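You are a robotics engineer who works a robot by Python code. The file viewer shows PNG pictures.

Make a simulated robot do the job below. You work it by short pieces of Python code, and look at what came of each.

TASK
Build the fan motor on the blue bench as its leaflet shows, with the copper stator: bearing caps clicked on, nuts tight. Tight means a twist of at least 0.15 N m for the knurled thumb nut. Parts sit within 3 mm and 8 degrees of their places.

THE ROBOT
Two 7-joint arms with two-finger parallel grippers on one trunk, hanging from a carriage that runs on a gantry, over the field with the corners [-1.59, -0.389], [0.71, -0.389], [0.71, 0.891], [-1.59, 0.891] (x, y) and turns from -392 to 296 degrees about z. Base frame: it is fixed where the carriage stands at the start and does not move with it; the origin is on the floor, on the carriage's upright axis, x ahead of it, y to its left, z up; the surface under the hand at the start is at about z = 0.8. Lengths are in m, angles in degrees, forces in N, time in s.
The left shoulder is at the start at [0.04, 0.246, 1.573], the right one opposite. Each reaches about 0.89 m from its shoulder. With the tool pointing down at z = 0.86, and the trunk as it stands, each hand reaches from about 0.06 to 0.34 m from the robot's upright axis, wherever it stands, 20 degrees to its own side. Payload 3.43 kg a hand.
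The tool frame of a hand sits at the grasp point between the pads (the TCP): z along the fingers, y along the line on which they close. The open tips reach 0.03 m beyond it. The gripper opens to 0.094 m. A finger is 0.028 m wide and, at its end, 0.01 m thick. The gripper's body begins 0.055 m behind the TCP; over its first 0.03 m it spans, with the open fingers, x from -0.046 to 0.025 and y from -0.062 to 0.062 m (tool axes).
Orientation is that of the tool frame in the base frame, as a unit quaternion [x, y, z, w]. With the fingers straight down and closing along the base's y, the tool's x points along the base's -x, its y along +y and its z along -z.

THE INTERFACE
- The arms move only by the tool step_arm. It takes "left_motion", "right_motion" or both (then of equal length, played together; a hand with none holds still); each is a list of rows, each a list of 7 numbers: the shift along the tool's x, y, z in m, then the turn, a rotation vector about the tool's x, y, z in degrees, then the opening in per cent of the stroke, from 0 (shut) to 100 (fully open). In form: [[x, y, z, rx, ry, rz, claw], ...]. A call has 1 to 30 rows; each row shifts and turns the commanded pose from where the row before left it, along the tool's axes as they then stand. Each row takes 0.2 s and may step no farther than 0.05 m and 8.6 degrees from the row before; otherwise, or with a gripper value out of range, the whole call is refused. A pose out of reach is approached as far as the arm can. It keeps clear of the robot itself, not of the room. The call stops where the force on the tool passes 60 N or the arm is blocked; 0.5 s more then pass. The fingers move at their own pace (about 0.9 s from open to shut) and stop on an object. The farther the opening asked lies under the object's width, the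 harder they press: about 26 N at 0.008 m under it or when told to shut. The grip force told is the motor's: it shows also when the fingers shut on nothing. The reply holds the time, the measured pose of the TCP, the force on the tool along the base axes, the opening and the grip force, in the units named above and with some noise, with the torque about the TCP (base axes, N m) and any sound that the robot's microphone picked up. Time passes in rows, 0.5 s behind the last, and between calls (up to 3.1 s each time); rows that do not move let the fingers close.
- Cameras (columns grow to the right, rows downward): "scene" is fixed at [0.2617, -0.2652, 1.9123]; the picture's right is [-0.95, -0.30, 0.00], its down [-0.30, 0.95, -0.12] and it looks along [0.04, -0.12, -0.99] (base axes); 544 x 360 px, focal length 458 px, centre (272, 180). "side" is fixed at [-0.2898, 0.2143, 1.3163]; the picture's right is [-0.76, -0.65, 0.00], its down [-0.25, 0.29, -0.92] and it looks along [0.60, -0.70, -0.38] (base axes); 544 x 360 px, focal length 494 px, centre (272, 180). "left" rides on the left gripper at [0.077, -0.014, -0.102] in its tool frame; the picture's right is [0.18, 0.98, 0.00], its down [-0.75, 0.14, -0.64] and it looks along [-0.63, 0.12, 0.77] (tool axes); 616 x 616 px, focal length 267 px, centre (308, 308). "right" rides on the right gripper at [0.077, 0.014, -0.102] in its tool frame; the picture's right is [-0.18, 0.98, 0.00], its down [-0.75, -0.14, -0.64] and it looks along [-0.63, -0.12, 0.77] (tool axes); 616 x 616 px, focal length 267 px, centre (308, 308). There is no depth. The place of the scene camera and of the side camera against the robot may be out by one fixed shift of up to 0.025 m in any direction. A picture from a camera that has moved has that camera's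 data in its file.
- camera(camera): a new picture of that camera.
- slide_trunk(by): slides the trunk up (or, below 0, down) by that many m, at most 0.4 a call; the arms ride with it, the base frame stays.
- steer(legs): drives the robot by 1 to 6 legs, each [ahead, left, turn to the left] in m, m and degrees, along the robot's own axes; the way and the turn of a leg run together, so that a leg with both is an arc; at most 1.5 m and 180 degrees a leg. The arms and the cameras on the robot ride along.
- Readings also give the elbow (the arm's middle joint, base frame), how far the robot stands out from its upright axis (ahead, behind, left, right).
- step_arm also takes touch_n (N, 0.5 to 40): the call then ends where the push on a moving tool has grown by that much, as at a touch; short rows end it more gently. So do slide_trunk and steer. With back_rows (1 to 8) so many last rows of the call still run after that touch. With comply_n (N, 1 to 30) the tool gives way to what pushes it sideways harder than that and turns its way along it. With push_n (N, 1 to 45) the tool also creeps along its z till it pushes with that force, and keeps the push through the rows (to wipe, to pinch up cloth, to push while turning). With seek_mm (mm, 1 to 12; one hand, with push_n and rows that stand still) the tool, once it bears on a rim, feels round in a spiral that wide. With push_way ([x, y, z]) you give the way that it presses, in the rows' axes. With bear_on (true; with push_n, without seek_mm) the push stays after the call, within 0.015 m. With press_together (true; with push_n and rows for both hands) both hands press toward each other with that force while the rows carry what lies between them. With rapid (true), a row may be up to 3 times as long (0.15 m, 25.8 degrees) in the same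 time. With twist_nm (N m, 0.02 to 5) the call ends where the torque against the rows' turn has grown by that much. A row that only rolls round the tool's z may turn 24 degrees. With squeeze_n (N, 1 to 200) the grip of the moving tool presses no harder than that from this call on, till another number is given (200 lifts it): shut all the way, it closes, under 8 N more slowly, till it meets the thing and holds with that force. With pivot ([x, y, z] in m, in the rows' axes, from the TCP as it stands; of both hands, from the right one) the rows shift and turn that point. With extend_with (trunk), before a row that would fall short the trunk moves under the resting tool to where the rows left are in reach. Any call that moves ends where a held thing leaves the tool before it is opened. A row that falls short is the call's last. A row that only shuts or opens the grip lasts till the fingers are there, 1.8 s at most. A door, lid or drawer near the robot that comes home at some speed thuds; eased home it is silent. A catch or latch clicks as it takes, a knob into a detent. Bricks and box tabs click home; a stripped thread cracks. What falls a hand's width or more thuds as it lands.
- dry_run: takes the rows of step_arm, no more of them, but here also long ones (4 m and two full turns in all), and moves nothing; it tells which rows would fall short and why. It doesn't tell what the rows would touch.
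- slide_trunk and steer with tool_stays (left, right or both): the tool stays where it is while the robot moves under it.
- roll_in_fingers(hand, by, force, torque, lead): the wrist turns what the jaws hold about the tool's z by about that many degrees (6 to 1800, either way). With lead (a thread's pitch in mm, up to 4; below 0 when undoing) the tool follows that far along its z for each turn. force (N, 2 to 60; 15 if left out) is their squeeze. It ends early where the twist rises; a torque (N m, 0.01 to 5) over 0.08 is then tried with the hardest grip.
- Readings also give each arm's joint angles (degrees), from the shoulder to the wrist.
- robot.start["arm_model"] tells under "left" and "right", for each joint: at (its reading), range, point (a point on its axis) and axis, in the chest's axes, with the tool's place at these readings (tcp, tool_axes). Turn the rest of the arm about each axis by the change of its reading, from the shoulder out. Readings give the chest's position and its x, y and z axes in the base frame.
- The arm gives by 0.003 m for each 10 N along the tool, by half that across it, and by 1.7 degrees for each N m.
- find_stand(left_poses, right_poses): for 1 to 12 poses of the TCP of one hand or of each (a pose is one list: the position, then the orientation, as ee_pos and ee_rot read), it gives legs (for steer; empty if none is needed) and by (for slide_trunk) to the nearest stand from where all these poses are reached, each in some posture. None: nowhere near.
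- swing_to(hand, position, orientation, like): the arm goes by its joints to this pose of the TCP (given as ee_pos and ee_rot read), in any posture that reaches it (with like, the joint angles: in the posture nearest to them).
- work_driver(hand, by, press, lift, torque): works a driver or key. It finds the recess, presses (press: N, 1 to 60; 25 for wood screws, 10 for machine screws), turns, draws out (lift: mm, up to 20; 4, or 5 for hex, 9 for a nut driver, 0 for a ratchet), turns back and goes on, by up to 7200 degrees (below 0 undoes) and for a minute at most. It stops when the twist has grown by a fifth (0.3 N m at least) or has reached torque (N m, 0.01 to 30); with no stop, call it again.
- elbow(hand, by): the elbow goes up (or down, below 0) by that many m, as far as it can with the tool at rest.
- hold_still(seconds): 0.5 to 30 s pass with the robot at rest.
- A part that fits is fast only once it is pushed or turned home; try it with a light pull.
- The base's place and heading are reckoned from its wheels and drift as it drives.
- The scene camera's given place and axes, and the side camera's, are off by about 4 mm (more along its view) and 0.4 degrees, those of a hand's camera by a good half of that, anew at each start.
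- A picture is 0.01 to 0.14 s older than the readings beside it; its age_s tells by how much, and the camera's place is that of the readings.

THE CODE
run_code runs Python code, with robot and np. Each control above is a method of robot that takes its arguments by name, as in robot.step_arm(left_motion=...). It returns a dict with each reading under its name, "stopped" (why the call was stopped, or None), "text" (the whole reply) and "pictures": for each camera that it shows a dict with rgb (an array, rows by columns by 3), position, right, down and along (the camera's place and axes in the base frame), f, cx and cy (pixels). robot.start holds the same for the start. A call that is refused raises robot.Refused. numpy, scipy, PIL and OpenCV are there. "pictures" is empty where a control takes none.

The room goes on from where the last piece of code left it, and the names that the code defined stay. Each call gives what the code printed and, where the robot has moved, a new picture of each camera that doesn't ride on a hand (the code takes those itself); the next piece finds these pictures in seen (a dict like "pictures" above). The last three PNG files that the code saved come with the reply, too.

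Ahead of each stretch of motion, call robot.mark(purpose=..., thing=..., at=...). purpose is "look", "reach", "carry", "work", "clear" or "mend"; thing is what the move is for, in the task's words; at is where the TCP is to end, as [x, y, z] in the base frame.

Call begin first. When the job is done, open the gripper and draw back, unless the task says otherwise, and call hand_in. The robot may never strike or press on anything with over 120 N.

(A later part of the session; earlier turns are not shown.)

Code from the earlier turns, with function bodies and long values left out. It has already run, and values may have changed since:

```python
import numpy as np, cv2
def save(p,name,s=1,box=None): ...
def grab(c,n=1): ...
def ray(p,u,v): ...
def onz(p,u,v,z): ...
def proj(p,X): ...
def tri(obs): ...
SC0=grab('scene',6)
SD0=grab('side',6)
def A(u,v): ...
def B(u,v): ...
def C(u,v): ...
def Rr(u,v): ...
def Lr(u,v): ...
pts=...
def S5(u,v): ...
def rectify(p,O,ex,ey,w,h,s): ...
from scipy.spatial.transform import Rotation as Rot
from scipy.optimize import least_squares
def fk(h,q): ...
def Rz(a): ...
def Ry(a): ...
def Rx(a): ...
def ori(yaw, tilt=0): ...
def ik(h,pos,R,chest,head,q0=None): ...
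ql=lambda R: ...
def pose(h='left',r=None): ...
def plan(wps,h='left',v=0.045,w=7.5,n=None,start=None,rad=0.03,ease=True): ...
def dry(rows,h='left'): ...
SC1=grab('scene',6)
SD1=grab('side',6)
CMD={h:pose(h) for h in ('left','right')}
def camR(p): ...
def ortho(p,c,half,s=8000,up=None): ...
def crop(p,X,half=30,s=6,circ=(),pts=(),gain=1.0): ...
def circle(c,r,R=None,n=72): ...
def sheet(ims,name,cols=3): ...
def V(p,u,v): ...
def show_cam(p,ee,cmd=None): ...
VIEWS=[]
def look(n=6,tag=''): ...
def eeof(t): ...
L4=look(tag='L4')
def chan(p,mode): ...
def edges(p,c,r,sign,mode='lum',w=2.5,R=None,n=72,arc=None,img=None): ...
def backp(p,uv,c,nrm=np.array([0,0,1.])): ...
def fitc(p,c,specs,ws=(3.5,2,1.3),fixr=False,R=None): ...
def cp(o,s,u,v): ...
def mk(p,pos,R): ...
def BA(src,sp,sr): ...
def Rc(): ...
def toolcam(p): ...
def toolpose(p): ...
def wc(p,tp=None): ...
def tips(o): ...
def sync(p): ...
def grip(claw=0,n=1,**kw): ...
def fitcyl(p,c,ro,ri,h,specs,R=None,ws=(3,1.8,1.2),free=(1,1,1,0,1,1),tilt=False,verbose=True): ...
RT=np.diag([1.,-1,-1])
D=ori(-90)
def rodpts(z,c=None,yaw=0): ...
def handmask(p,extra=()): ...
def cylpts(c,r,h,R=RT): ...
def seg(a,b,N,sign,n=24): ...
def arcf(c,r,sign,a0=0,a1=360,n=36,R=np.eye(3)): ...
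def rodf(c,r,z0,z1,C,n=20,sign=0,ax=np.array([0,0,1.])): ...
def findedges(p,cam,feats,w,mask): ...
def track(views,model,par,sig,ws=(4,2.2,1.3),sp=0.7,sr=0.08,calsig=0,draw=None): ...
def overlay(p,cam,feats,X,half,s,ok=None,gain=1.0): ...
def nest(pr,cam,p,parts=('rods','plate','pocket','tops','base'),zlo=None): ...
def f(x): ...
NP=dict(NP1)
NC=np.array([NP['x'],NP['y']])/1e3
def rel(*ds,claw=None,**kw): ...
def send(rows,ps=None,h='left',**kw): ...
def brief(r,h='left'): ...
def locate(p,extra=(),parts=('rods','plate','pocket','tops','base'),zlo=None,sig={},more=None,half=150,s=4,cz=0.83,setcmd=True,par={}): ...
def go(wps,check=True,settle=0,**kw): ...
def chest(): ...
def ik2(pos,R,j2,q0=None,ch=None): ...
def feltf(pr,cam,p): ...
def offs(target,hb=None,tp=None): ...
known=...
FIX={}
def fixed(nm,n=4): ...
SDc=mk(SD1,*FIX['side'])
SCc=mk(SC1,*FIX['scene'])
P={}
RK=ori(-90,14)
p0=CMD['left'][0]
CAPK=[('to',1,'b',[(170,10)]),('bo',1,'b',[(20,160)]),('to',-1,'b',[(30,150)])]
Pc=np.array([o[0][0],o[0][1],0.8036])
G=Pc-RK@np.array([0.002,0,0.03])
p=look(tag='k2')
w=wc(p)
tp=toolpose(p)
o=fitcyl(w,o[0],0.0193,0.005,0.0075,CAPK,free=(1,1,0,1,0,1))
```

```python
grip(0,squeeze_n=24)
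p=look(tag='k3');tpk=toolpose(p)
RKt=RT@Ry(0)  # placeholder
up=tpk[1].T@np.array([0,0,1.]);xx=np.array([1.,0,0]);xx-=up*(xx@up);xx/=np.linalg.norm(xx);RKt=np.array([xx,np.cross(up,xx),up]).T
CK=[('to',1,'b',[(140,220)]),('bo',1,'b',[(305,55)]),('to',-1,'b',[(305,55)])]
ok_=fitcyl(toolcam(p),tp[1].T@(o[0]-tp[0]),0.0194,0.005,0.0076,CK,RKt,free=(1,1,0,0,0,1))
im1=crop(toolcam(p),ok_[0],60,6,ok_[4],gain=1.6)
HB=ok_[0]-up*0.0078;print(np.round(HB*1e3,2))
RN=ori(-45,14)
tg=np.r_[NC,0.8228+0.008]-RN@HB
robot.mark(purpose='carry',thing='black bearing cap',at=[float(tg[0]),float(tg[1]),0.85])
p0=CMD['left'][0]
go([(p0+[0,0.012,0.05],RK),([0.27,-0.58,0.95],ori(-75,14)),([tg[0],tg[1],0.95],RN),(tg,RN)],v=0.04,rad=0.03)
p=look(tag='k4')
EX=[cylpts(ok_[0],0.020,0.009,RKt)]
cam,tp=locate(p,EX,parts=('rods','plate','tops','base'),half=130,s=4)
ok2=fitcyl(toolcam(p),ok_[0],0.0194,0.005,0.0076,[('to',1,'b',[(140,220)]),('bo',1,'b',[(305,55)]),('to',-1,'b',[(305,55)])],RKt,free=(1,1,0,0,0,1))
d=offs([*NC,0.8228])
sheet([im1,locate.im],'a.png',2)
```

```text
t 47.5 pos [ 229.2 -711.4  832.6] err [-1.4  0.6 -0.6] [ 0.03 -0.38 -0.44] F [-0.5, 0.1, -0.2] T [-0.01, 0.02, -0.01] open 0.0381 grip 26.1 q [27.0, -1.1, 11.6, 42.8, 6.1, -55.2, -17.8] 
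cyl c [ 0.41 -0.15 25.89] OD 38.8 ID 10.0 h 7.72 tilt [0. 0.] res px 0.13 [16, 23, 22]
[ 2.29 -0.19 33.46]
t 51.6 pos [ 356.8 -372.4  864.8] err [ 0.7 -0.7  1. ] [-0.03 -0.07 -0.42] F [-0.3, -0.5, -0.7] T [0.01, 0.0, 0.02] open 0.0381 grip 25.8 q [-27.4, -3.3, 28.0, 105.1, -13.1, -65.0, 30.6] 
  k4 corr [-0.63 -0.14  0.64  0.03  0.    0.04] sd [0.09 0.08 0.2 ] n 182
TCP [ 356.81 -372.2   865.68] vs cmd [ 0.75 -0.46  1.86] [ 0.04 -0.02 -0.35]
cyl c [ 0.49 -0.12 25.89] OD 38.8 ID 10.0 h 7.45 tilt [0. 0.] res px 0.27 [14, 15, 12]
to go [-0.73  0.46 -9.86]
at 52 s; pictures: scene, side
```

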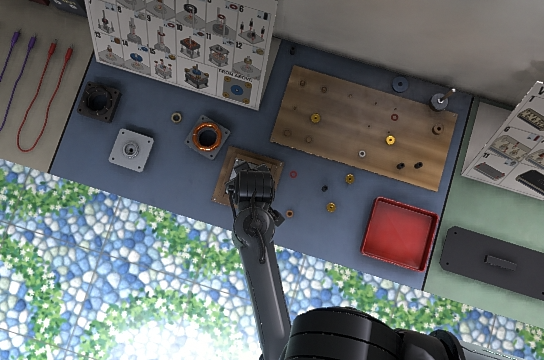

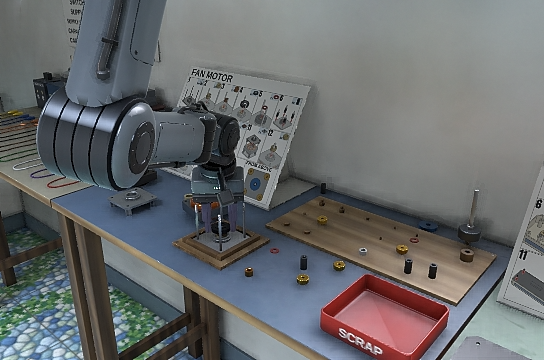

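View /workdir/runs/start0/a.png

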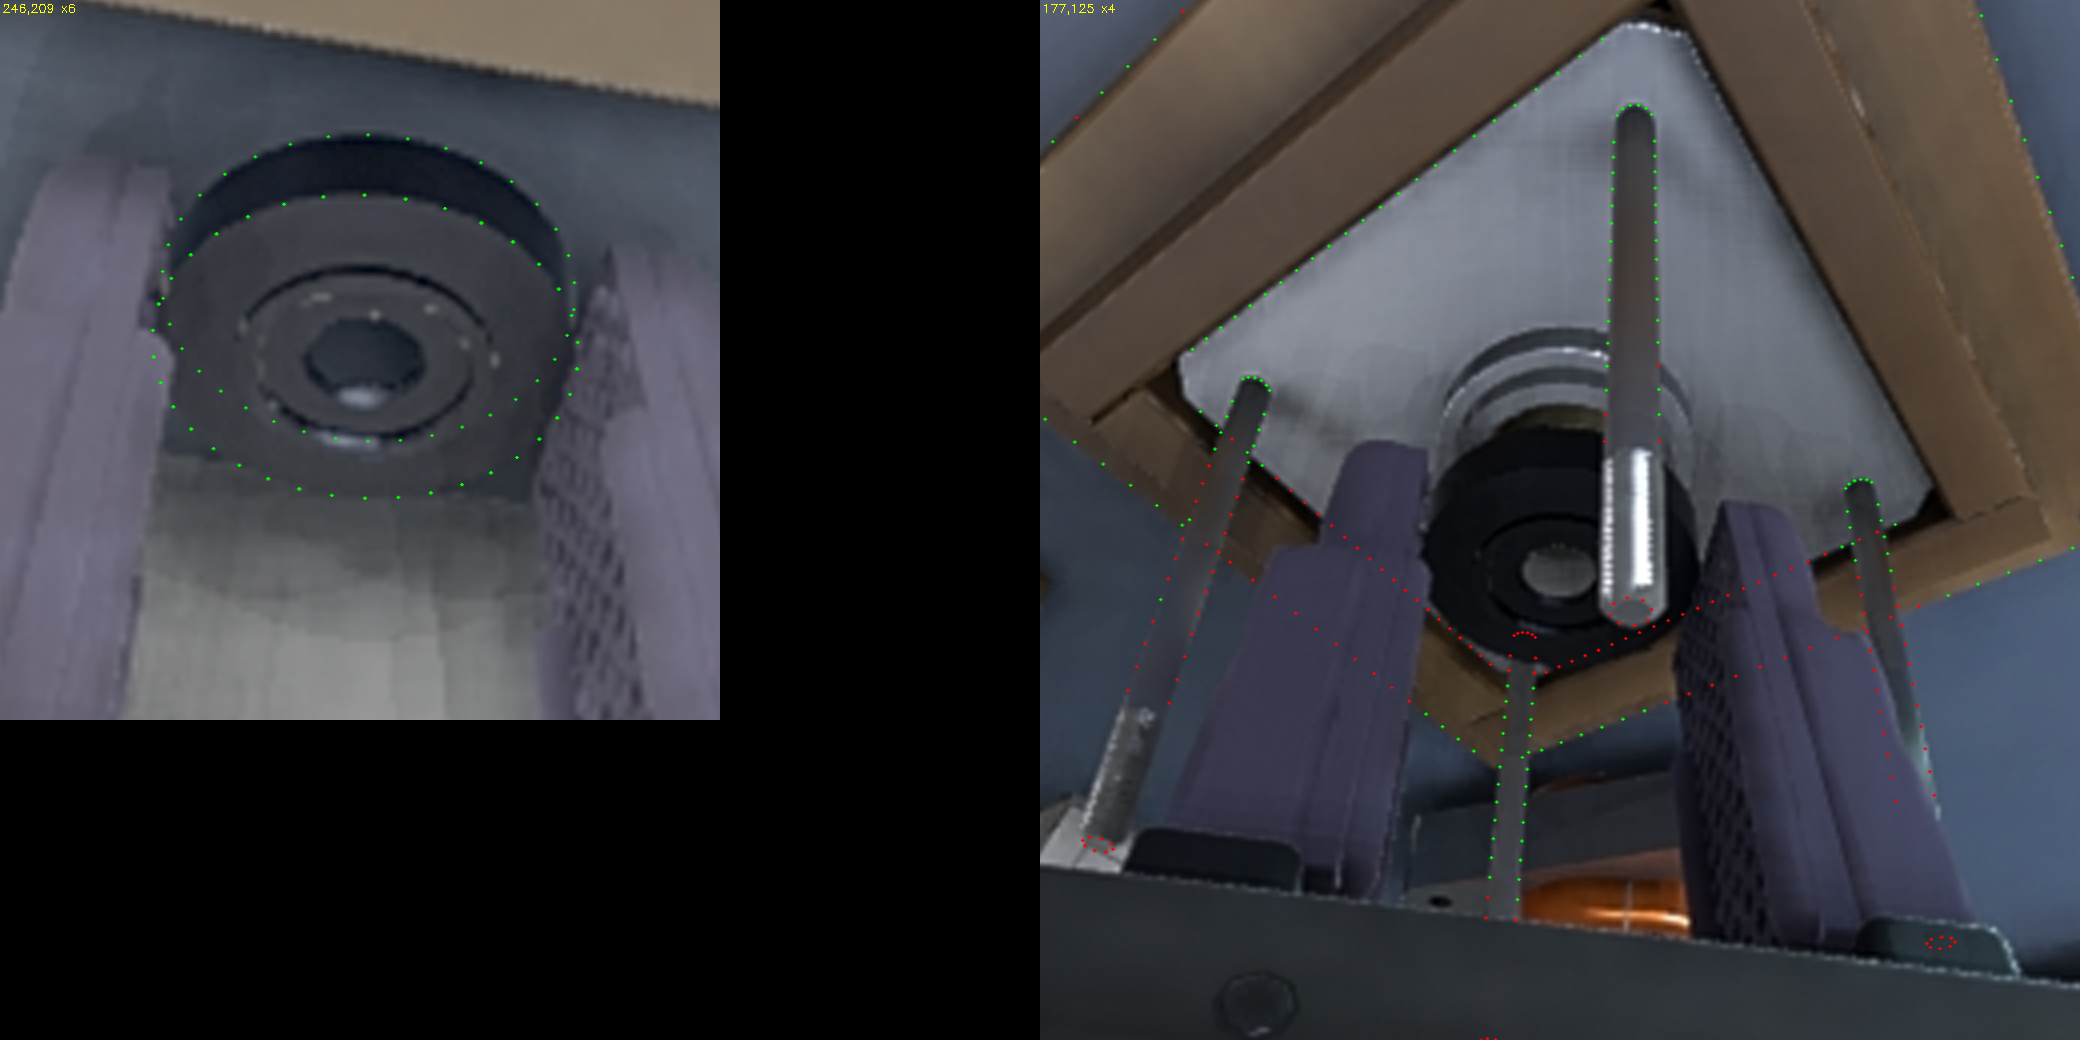

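```python
r=rel((d[0],d[1],-4),(0,0,-4),(0,0,-2),(0,0,-2),(0,0,-1.5),(0,0,-1.5),(0,0,-1.5),touch_n=5)
p=look(tag='k5');cam,tp=locate(p,EX,parts=('rods','plate','tops','base'),half=100,s=5)
d=offs([*NC,0.8228])
sheet([locate.im],'a.png',1)
```

```text
t 53.5 pos [ 355.9 -370.7  852.7] err [0. 0. 0.] [-0.03 -0.07 -0.42] F [-0.3, -0.6, 1.0] T [0.0, 0.02, -0.02] open 0.0381 grip 26.5 q [-27.4, -2.5, 26.6, 102.8, -11.4, -63.1, 30.4] STOP
   > stopped in row 7 (left hand): the force on the tool changed by as much as was asked; the commanded pose now lies on the row's line, as far along as the tool got
  k5 corr [-0.41 -0.25  0.27 -0.01  0.03  0.  ] sd [0.09 0.07 0.15] n 185
TCP [ 355.24 -371.54  853.  ] vs cmd [-0.66 -0.84  0.3 ] [-0.06 -0.05 -0.35]
to go [ 0.82 -0.14  2.81]
at 53 s; pictures: scene, side, a.png
```

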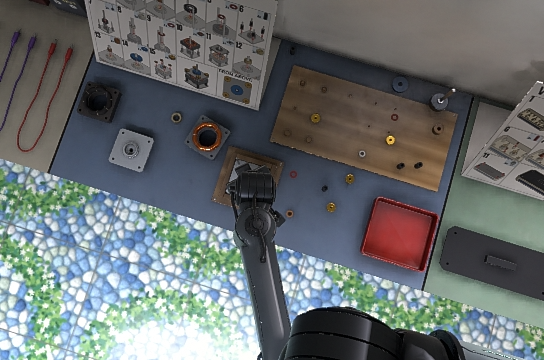

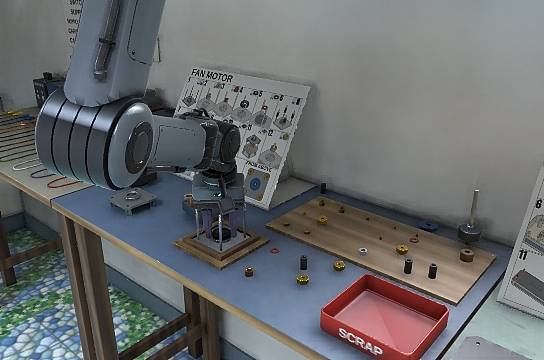

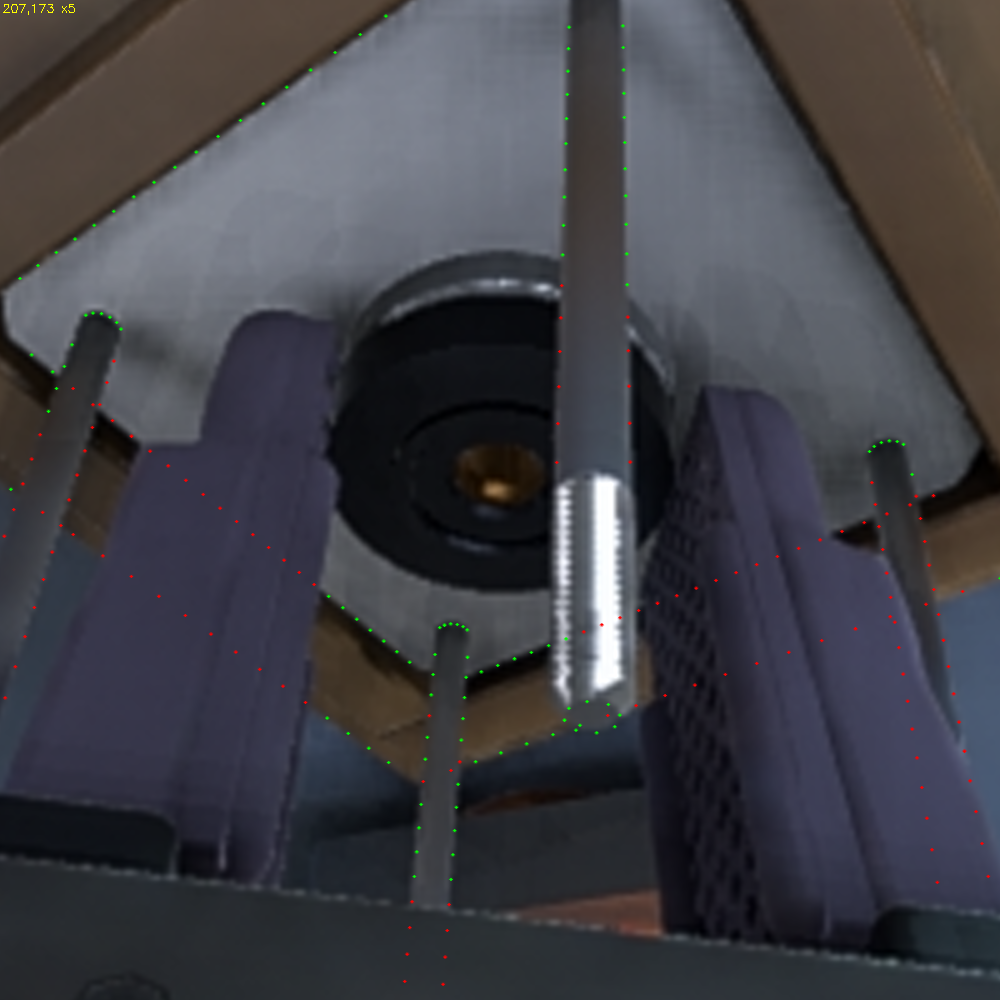

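```python
r=rel((0.8,-0.1,0.4))
p=look(tag='k6');cam,tp=locate(p,EX,parts=('rods','plate','tops','base'),half=100,s=5);d=offs([*NC,0.8228])
robot.mark(purpose='work',thing='black bearing cap',at=[float(tp[0][0]),float(tp[0][1]),0.849])
pw=[float(x) for x in CMD['left'][1].T@np.array([0,0,-1.])]
r=send([[0,0,0,0,0,0,0]]*5,None,push_n=20,seek_mm=2,push_way=pw)
p=look(tag='k7');cam,tp=locate(p,EX,parts=('rods','plate','tops','base'),half=100,s=5,sig={'x':.5,'y':.5});d=offs([*NC,0.8228])
ok2=fitcyl(toolcam(p),ok_[0],0.0194,0.005,0.0076,[('to',1,'b',[(140,220)]),('bo',1,'b',[(305,55)]),('to',-1,'b',[(305,55)])],RKt,free=(1,1,0,0,0,1))
sheet([crop(cam,[*NC,0.822],60,7,gain=1.6)],'a.png',1)
```

```text
t 54.0 pos [ 355.1 -371.5  852.8] err [-0.9  0.1 -0.6] [-0.03 -0.07 -0.42] F [-0.8, 0.5, -0.7] T [0.02, 0.02, -0.01] open 0.0381 grip 25.7 q [-27.3, -2.6, 26.9, 102.8, -11.8, -63.1, 30.4] 
  k6 corr [ 0.34  0.36  0.56 -0.02  0.02 -0.01] sd [0.08 0.07 0.14] n 188
TCP [ 355.83 -371.29  852.96] vs cmd [-0.22  0.35 -0.45] [ 0.01 -0.03 -0.38]
to go [ 0.25 -0.43  2.87]
t 57.2 pos [ 354.4 -370.6  846.1] err [0. 0. 0.] [-0.54 -1.21 -0.05] F [0.1, 0.5, -1.3] T [0.01, 0.0, -0.08] open 0.0381 grip 25.7 q [-28.2, -1.4, 24.3, 101.8, -8.1, -60.9, 30.1] STOP
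   > the left tool went since the first touch: [-0.001, 0.0002, -0.0068]
   > heard: snap
   > stopped in row 5 (left hand): it sank and bears again, or is held from two sides; the commanded pose is now the measured one
{'x': (np.float64(360.38), np.float64(0.14)), 'y': (np.float64(-376.42), np.float64(0.14))}
  k7 corr [-0.41 -0.82  0.39 -0.02 -0.02  0.01] sd [0.12 0.08 0.17] n 161
TCP [ 354.74 -371.32  846.54] vs cmd [ 0.34 -0.72  0.44] [-0.59 -1.19 -0.08]
to go [ 0.64 -0.08  9.14]
cyl c [ 0.76 -0.37 25.89] OD 38.8 ID 10.0 h 7.4 tilt [0. 0.] res px 0.27 [8, 15, 16]
at 57 s; pictures: scene, side, a.png
```

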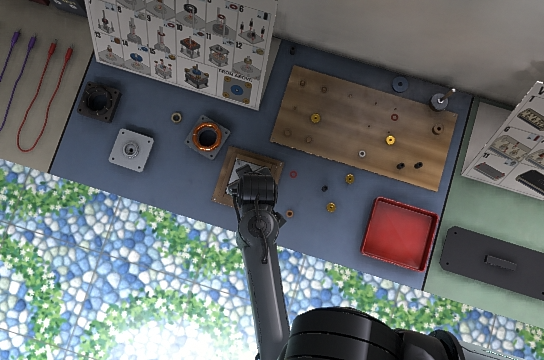

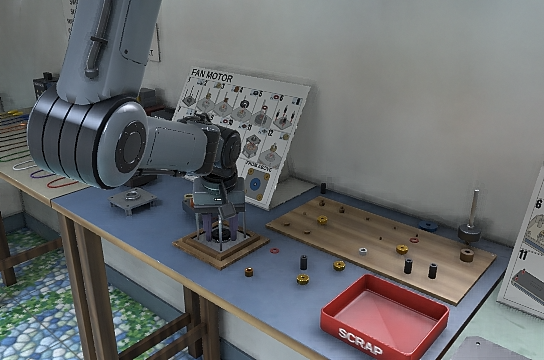

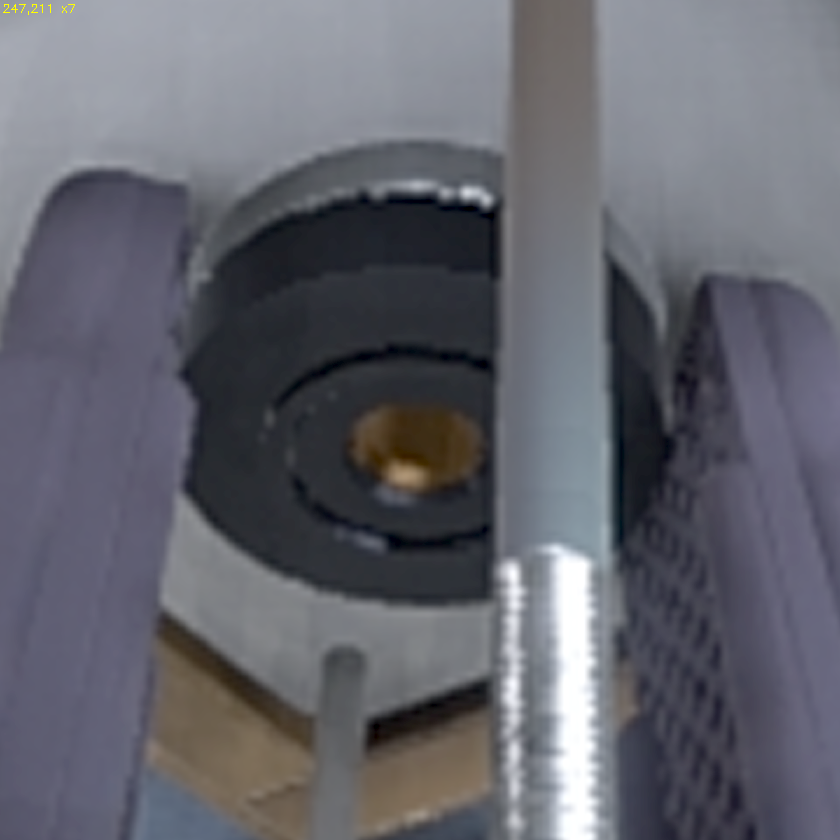

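```python
p=VIEWS[-1];cam=wc(p,p['tp']);c0=[locate.pr['x']/1e3,locate.pr['y']/1e3]
ims=[]
for zt in (0.8215,0.8245):
    ims.append(crop(cam,[*NC,0.822],50,7,[([*c0,zt],0.0194),([*c0,zt-0.0077],0.0194),([*c0,zt],0.0055)],gain=1.8))
sheet(ims,'a.png',2)
```

```text
at 57 s; pictures: a.png
```

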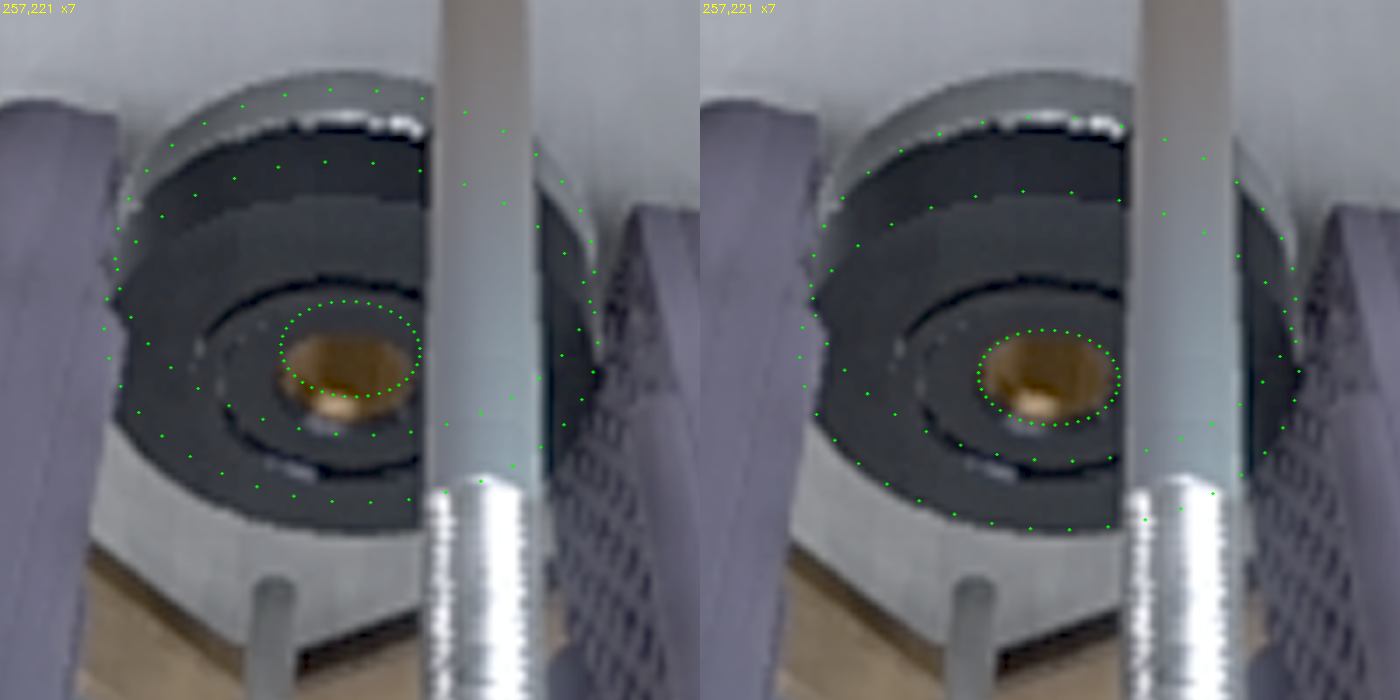

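```python
CMD['left']=VIEWS[-1]['tp']
NPk=dict(NP)
robot.mark(purpose='clear',thing='black bearing cap',at=[0.355,-0.371,0.95])
grip(47)
wA=np.array([0.2606,-0.4246]);RW=ori(-120)
p0=CMD['left'][0]
robot.mark(purpose='reach',thing='red washer',at=[*wA,0.830])
go([(p0+[0,0,0.02],RN,47),([p0[0],p0[1],0.95],RN,45),([*wA,0.95],ori(-110,2),32),([*wA,0.92],RW,30),([*wA,0.846],RW,30)],v=0.04,rad=0.025)
p=look(tag='w1');cam,tp=locate(p,parts=('rods','plate','tops','base'),sig={'x':.5,'y':.5},half=200,s=2)
WSH=[('to',-1,'rb'),('ti',1,'rb')]
o=fitcyl(cam,[*wA,0.8015],0.009,0.0043,0.0015,WSH,free=(1,1,0,1,1,0))
sheet([crop(cam,o[0],44,7,o[4]),p['rgb']],'a.png',2)
```

```text
t 58.2 pos [ 354.2 -370.7  846.3] err [-0.5  0.6 -0.2] [ 0.04 -0.02  0.04] F [-0.1, -0.2, 0.7] T [0.01, 0.01, -0.02] open 0.0438 grip 0.1 q [-28.2, -1.4, 24.3, 101.8, -8.0, -60.8, 30.1] 
DRY: left hand would fall short: row 8, 9, 10, 11, 12 (row 8: the arm would meet the robot's body; short by 0.008 m and 5.0 degrees; another posture of the arm reaches the last pose; with extend_with the robot looks for a place from which the rows are in reach)
Traceback (most recent call last):
  File "code50", line 9, in <module>
    go([(p0+[0,0,0.02],RN,47),([p0[0],p0[1],0.95],RN,45),([*wA,0.95],ori(-110,2),32),([*wA,0.92],RW,30),([*wA,0.846],RW,30)],v=0.04,rad=0.025)
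    ~~^^^^^^^^^^^^^^^^^^^^^^^^^^^^^^^^^^^^^^^^^^^^^^^^^^^^^^^^^^^^^^^^^^^^^^^^^^^^^^^^^^^^^^^^^^^^^^^^^^^^^^^^^^^^^^^^^^^^^^^^^^^^^^^^^^^^^^^^
  File "code31", line 36, in go
    if 'every row is in reach' not in d['text']: print('DRY:',d['text']);raise RuntimeError('not in reach')
                                                                         ^^^^^^^^^^^^^^^^^^^^^^^^^^^^^^^^^^
RuntimeError: not in reach
at 58 s; pictures: scene, side
```

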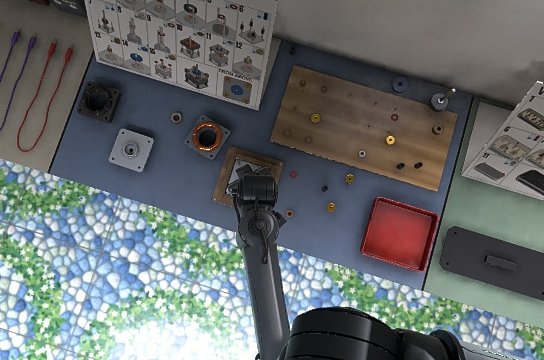

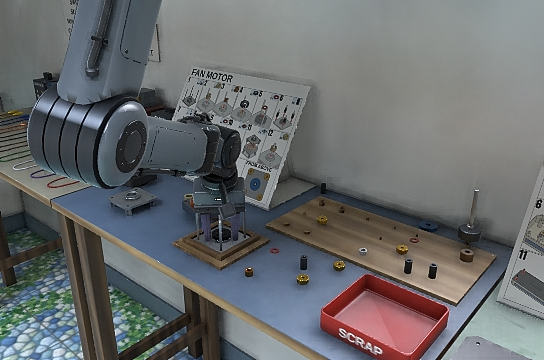

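```python
def test(wps,**pk):
    rows,ps=plan(wps,**pk);t=robot.dry_run(left_motion=rows[:30])['text'];print(len(rows),t[:170]);return 'every row' in t
p0=CMD['left'][0]
for yw in (-120,-105,-90,-45,0):
    test([(p0+[0,0,0.02],RN,47),([p0[0],p0[1],0.95],RN,45),([*wA,0.95],ori(yw,2),32),([*wA,0.846],ori(yw),30)],v=0.04,rad=0.025)
test([(p0+[0,0,0.02],RN,47),([p0[0],p0[1],0.95],RN,45),([*wA,0.95],ori(-60,0),32),([*wA,0.92],ori(-120),30),([*wA,0.846],ori(-120),30)],v=0.04,rad=0.025)
test([(p0+[0,0,0.02],RN,47),([p0[0],p0[1],0.95],RN,45),([0.065,-0.63,0.95],D,32),([0.065,-0.63,0.855],D,30)],v=0.04,rad=0.025)
for j2 in (-8,-4,0,5,10): 
    q,e,Pj=ik2([*wA,0.93],RW,j2);print(np.round(q),round(e,4),np.round(Pj[3],3))
```

```text
18 left hand would fall short: row 9, 10, 11, 12 (row 9: the arm would meet the robot's body; short by 0.01 m and 7.0 degrees; another posture of the arm reaches the last po
16 left hand would fall short: row 8, 9, 10, 11 (row 8: the arm would meet the robot's body; short by 0.009 m and 5.0 degrees; another posture of the arm reaches the last po
14 left hand would fall short: row 7, 8, 9 (row 7: the arm would meet the robot's body; short by 0.014 m and 6.0 degrees; another posture of the arm reaches the last pose; w
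10 every row is in reach
14 every row is in reach
18 every row is in reach
17 every row is in reach
[-18.  -8.  21. 113. -14. -93. -40.] 0.0 [ 0.134 -0.087  1.132]
[-19.  -4.  13. 113.  11. -93. -56.] 0.0 [ 0.153 -0.08   1.132]
[-19.  -0.   6. 112.  33. -94. -71.] 0.0 [ 0.173 -0.083  1.131]
[-16.   5.  -1. 109.  57. -95. -86.] 0.0 [ 0.199 -0.097  1.129]
[-14.  10.  -7. 107.  76. -98. -97.] 0.0 [ 0.226 -0.113  1.13 ]
at 58 s; pictures: scene, side
```

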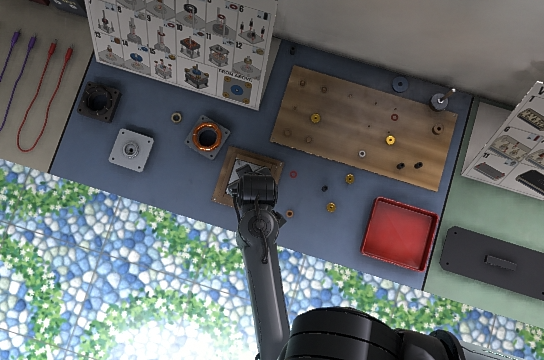

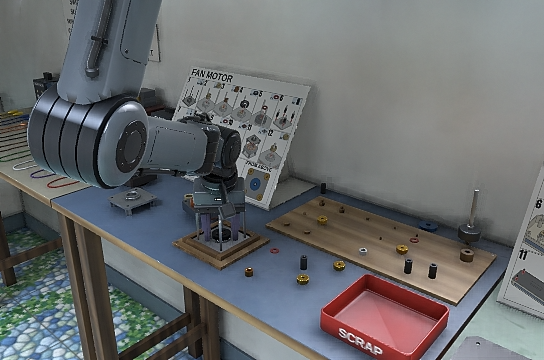

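```python
RW=ori(0)
go([(p0+[0,0,0.02],RN,47),([p0[0],p0[1],0.95],RN,45),([*wA,0.95],ori(-8,2),32),([*wA,0.92],RW,30),([*wA,0.846],RW,30)],v=0.04,rad=0.025)
p=look(tag='w1');cam=wc(p);tp=toolpose(p);print(np.round(tp[0]*1e3,1))
WSH=[('to',-1,'rb'),('ti',1,'rb')]
o=fitcyl(cam,[*wA,0.8015],0.009,0.0043,0.0015,WSH,free=(1,1,0,1,1,0))
sheet([crop(cam,o[0],44,7,o[4]),p['rgb']],'a.png',2)
```

```text
t 61.5 pos [ 259.6 -423.6  845.3] err [-1.   1.  -0.7] [0.11 0.23 0.34] F [-0.2, -0.1, 0.8] T [-0.01, 0.0, -0.02] open 0.028 grip 0.2 q [-16.4, -6.5, 17.0, 97.1, 5.9, -79.6, 65.2] 
[ 260.8 -424.2  845.9]
cyl c [ 261.43 -424.86  801.5 ] OD 18.21 ID 8.73 h 1.5 tilt [0. 0.] res px 0.14 [72, 72]
at 61 s; pictures: scene, side, a.png
```

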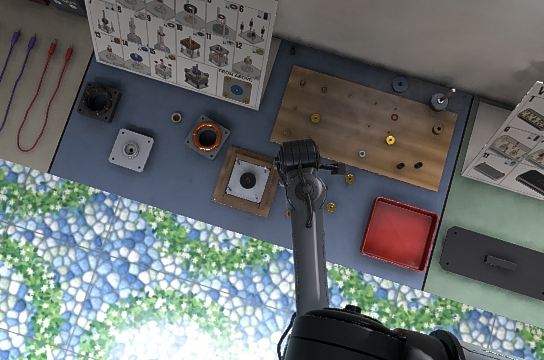

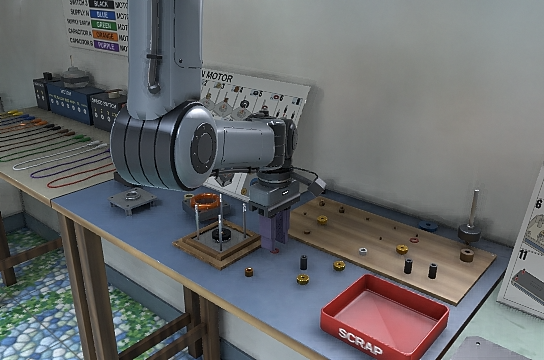

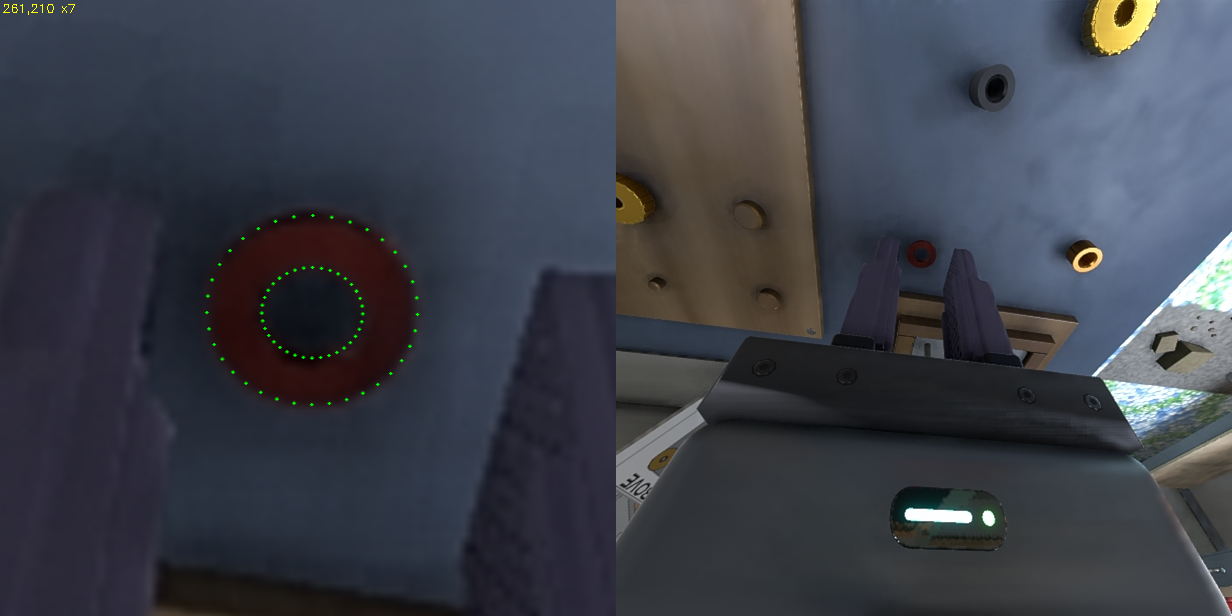

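```python
CMD['left']=(tp[0],CMD['left'][1])
d=(o[0]-tp[0])*1e3
r=rel((d[0],d[1],-5),(0,0,-5),(0,0,-3),(0,0,-1.5),(0,0,-1),(0,0,-1),(0,0,-1),(0,0,-1),(0,0,-1),touch_n=3)
p=look(tag='w2');tp=toolpose(p);print(np.round(tp[0]*1e3,1),np.round(np.degrees(Rot.from_matrix(tp[1]@RW.T).as_rotvec()),2))
o=fitcyl(toolcam(p),[0,0,0.0285],0.009,0.0043,0.0015,WSH,RT,free=(1,1,0,1,1,0))
sheet([crop(toolcam(p),o[0],44,8,o[4],gain=1.4)],'a.png',1)
```

```text
t 63.2 pos [ 262.  -426.7  829.7] err [0. 0. 0.] [0.11 0.23 0.23] F [0.0, 0.5, 0.3] T [-0.02, -0.02, -0.02] open 0.0286 grip 0.0 q [-15.3, -6.5, 17.6, 93.9, 5.6, -77.4, 64.8] STOP
   > stopped in row 6 (left hand): the force on the tool changed by as much as was asked; the commanded pose now lies on the row's line, as far along as the tool got
[ 262.2 -427.   830.2] [0.09 0.25 0.24]
cyl c [ 1.42  1.1  28.5 ] OD 18.22 ID 8.59 h 1.5 tilt [0. 0.] res px 0.2 [72, 72]
at 63 s; pictures: scene, side, a.png
```

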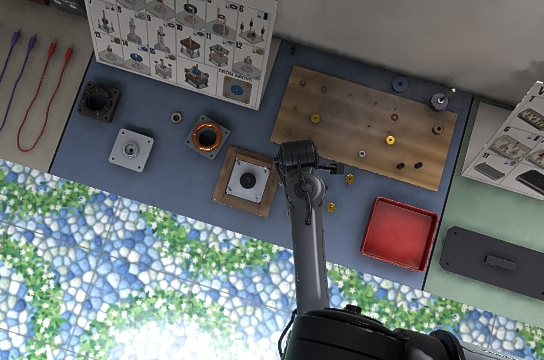

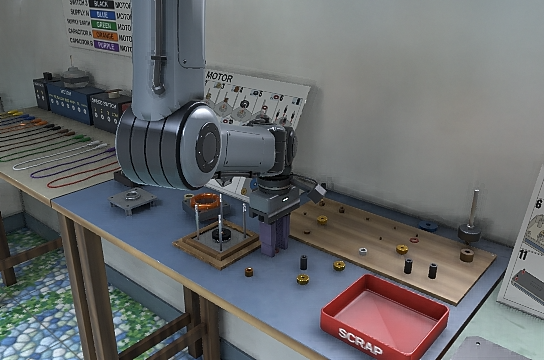

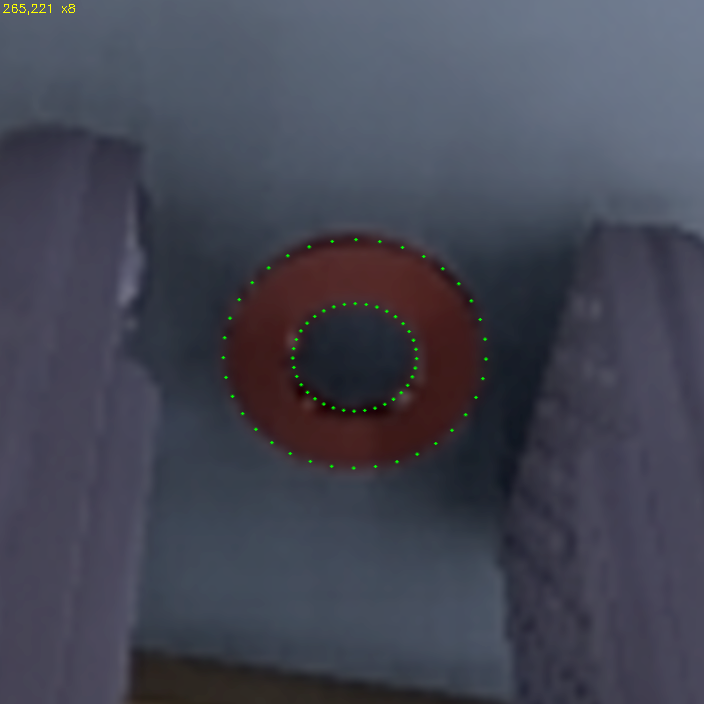

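```python
CMD['left']=(tp[0],CMD['left'][1])
grip(0,squeeze_n=10)
p=look(tag='w3')
WH=[('to',-1,'rg',[(130,230),(310,50)]),('ti',1,'rg')]
o=fitcyl(toolcam(p),[0.0014,0,0.0285],0.009,0.0043,0.0015,WH,RT,free=(1,1,0,1,1,0));im1=crop(toolcam(p),o[0],40,8,o[4],gain=1.4)
robot.mark(purpose='carry',thing='red washer',at=[*NC,0.857])
p0=CMD['left'][0]
go([(p0+[0,0,0.03],RW)],v=0.02)
p=look(tag='w4')
o=fitcyl(toolcam(p),o[0],0.009,0.0043,0.0015,WH,RT,free=(1,1,0,1,1,0))
sheet([im1,crop(toolcam(p),o[0],40,8,o[4],gain=1.4)],'a.png',2)
```

```text
t 64.5 pos [ 262.4 -425.2  830.6] err [0.2 1.8 0.4] [0.11 0.23 0.23] F [0.0, 0.2, 0.7] T [-0.04, -0.01, 0.01] open 0.0165 grip 9.8 q [-15.5, -6.6, 17.6, 94.0, 5.6, -77.4, 64.8] 
cyl c [ 2.24  0.04 28.5 ] OD 18.56 ID 8.65 h 1.5 tilt [0. 0.] res px 0.25 [37, 72]
t 65.8 pos [ 261.  -425.5  860.1] err [-1.2  1.5 -0.1] [0.11 0.23 0.23] F [-0.9, 0.0, -0.4] T [-0.01, 0.0, 0.01] open 0.0165 grip 9.2 q [-17.0, -6.4, 16.6, 100.1, 6.5, -82.1, 64.8] 
cyl c [ 2.55 -0.13 28.5 ] OD 18.32 ID 8.92 h 1.5 tilt [0. 0.] res px 0.18 [36, 72]
at 66 s; pictures: scene, side, a.png
```

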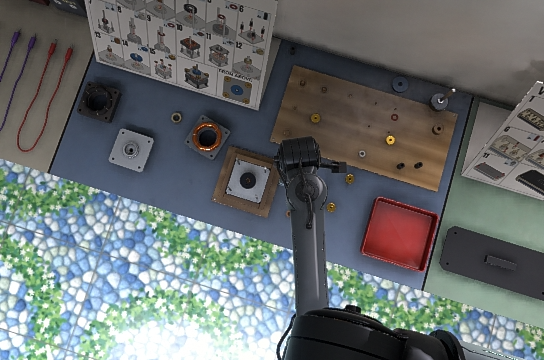

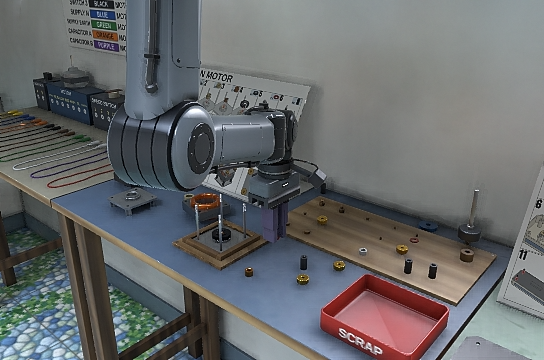

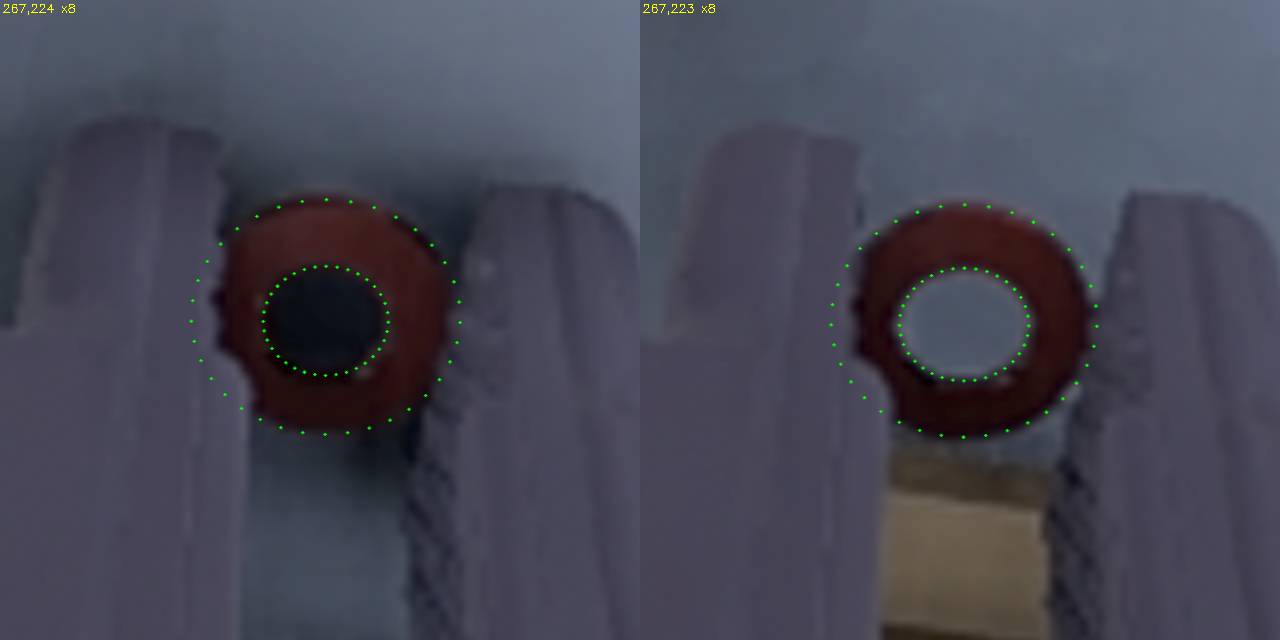

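```python
HB=np.array([2.2,-0.1,30.0])/1e3;EX=[cylpts([0.0024,0,0.028],0.0095,0.002)]
NP['x'],NP['y']=360.3,-376.3;NC=np.array([NP['x'],NP['y']])/1e3
tg=np.r_[NC,0.825+0.008]-RW@HB;p0=CMD['left'][0]
go([([p0[0],p0[1],0.945],RW),([tg[0],tg[1],0.945],RW),(tg,RW)],v=0.04,rad=0.025)
def capf(pr,cam,p):
    c=np.array([pr['x'],pr['y'],0])/1e3;a=np.degrees(np.arctan2(*(cam['position']-c)[1::-1]))
    return [arcf(c+[0,0,0.825],0.0194,1,a+100,a+260,16),arcf(c+[0,0,0.8173],0.0194,1,a-70,a+70,16)]
PN=('rods','plate','tops','base')
p=look(tag='w5');cam,tp=locate(p,EX,parts=PN,more=capf,sig={'x':.5,'y':.5},half=110,s=4)
NC=np.array([locate.pr['x'],locate.pr['y']])/1e3
o=fitcyl(toolcam(p),[0.0022,0,0.0292],0.009,0.0043,0.0015,WH,RT,free=(1,1,0,1,1,0))
d=offs([*NC,0.825])
sheet([locate.im,crop(cam,[*NC,0.826],40,8,[([*NC,0.8262],0.010)],gain=1.7)],'a.png',2)
```

```text
t 67.9 pos [ 361.  -373.1  864.4] err [-1.5  3.1  1.4] [0.11 0.23 0.23] F [0.1, 0.5, -0.5] T [-0.01, 0.0, -0.01] open 0.0165 grip 9.5 q [-12.5, -11.6, 39.4, 99.8, 5.4, -83.0, 42.9] 
{'x': (np.float64(358.97), np.float64(0.11)), 'y': (np.float64(-375.58), np.float64(0.14))}
  w5 corr [-0.88 -0.07  0.32  0.04  0.04  0.  ] sd [0.11 0.14 0.15] n 221
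TCP [ 361.55 -373.73  864.03] vs cmd [-0.95  2.47  1.03] [0.13 0.31 0.24]
cyl c [ 2.04  0.08 29.2 ] OD 19.16 ID 8.32 h 1.5 tilt [0. 0.] res px 0.3 [38, 72]
to go [-0.22 -1.81 -9.04]
at 68 s; pictures: scene, side, a.png
```

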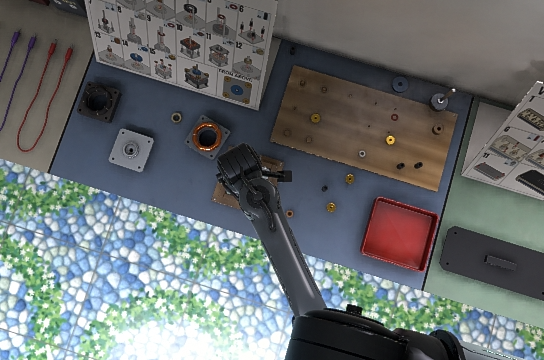

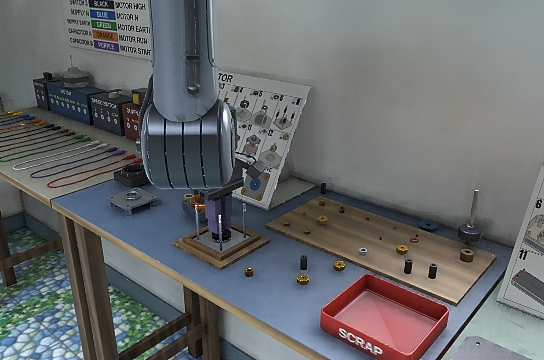

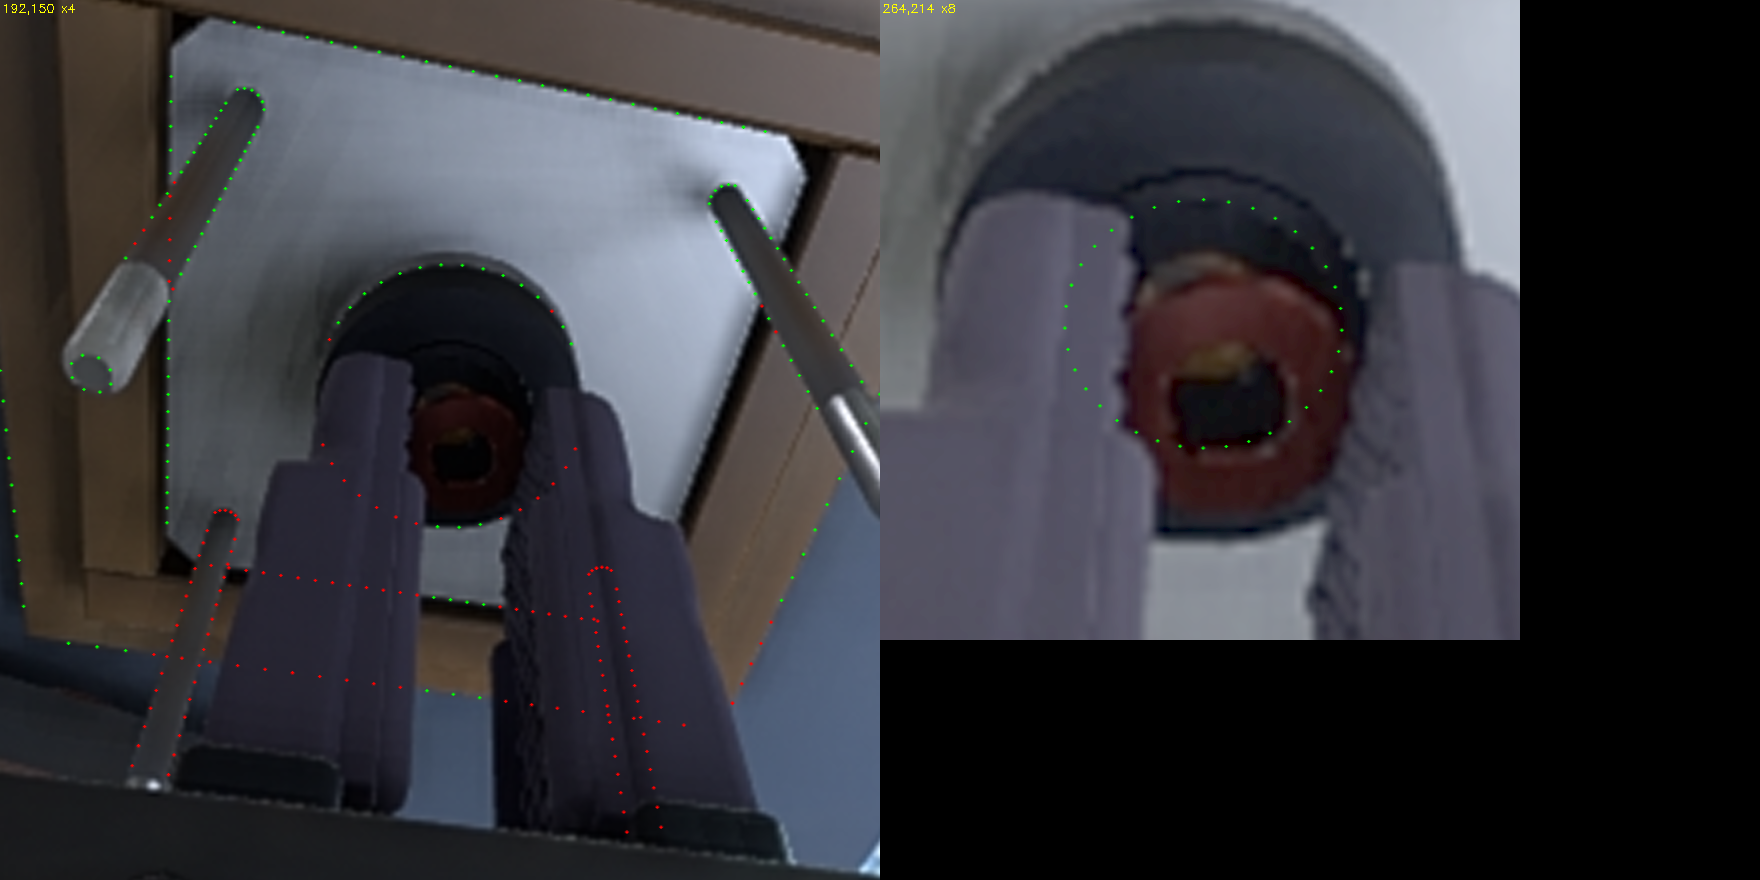

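```python
NP['x'],NP['y']=NC*1e3
r=rel((d[0],d[1],-3),(0,0,-2.5))
p=look(tag='w6');cam,tp=locate(p,EX,parts=PN,more=capf,sig={'x':.5,'y':.5},half=110,s=4)
NC=np.array([locate.pr['x'],locate.pr['y']])/1e3
d=offs([*NC,0.825])
sheet([crop(cam,[*NC,0.826],40,8,[([*NC,0.8262],0.010)],gain=1.7)],'a.png',1)
```

```text
t 68.7 pos [ 361.6 -375.2  857.7] err [ 0.3  0.3 -0.8] [0.   0.23 0.23] F [-0.2, -0.1, 0.4] T [-0.04, 0.0, -0.01] open 0.0165 grip 9.2 q [-12.2, -11.4, 39.2, 98.5, 5.5, -82.0, 43.0] 
{'x': (np.float64(358.88), np.float64(0.11)), 'y': (np.float64(-375.47), np.float64(0.14))}
  w6 corr [-1.23 -0.04  0.13  0.03  0.04  0.01] sd [0.1  0.14 0.14] n 217
TCP [ 361.03 -376.11  858.12] vs cmd [-0.3  -0.57 -0.41] [0.04 0.27 0.2 ]
to go [ 0.19  0.73 -3.13]
at 69 s; pictures: scene, side, a.png
```

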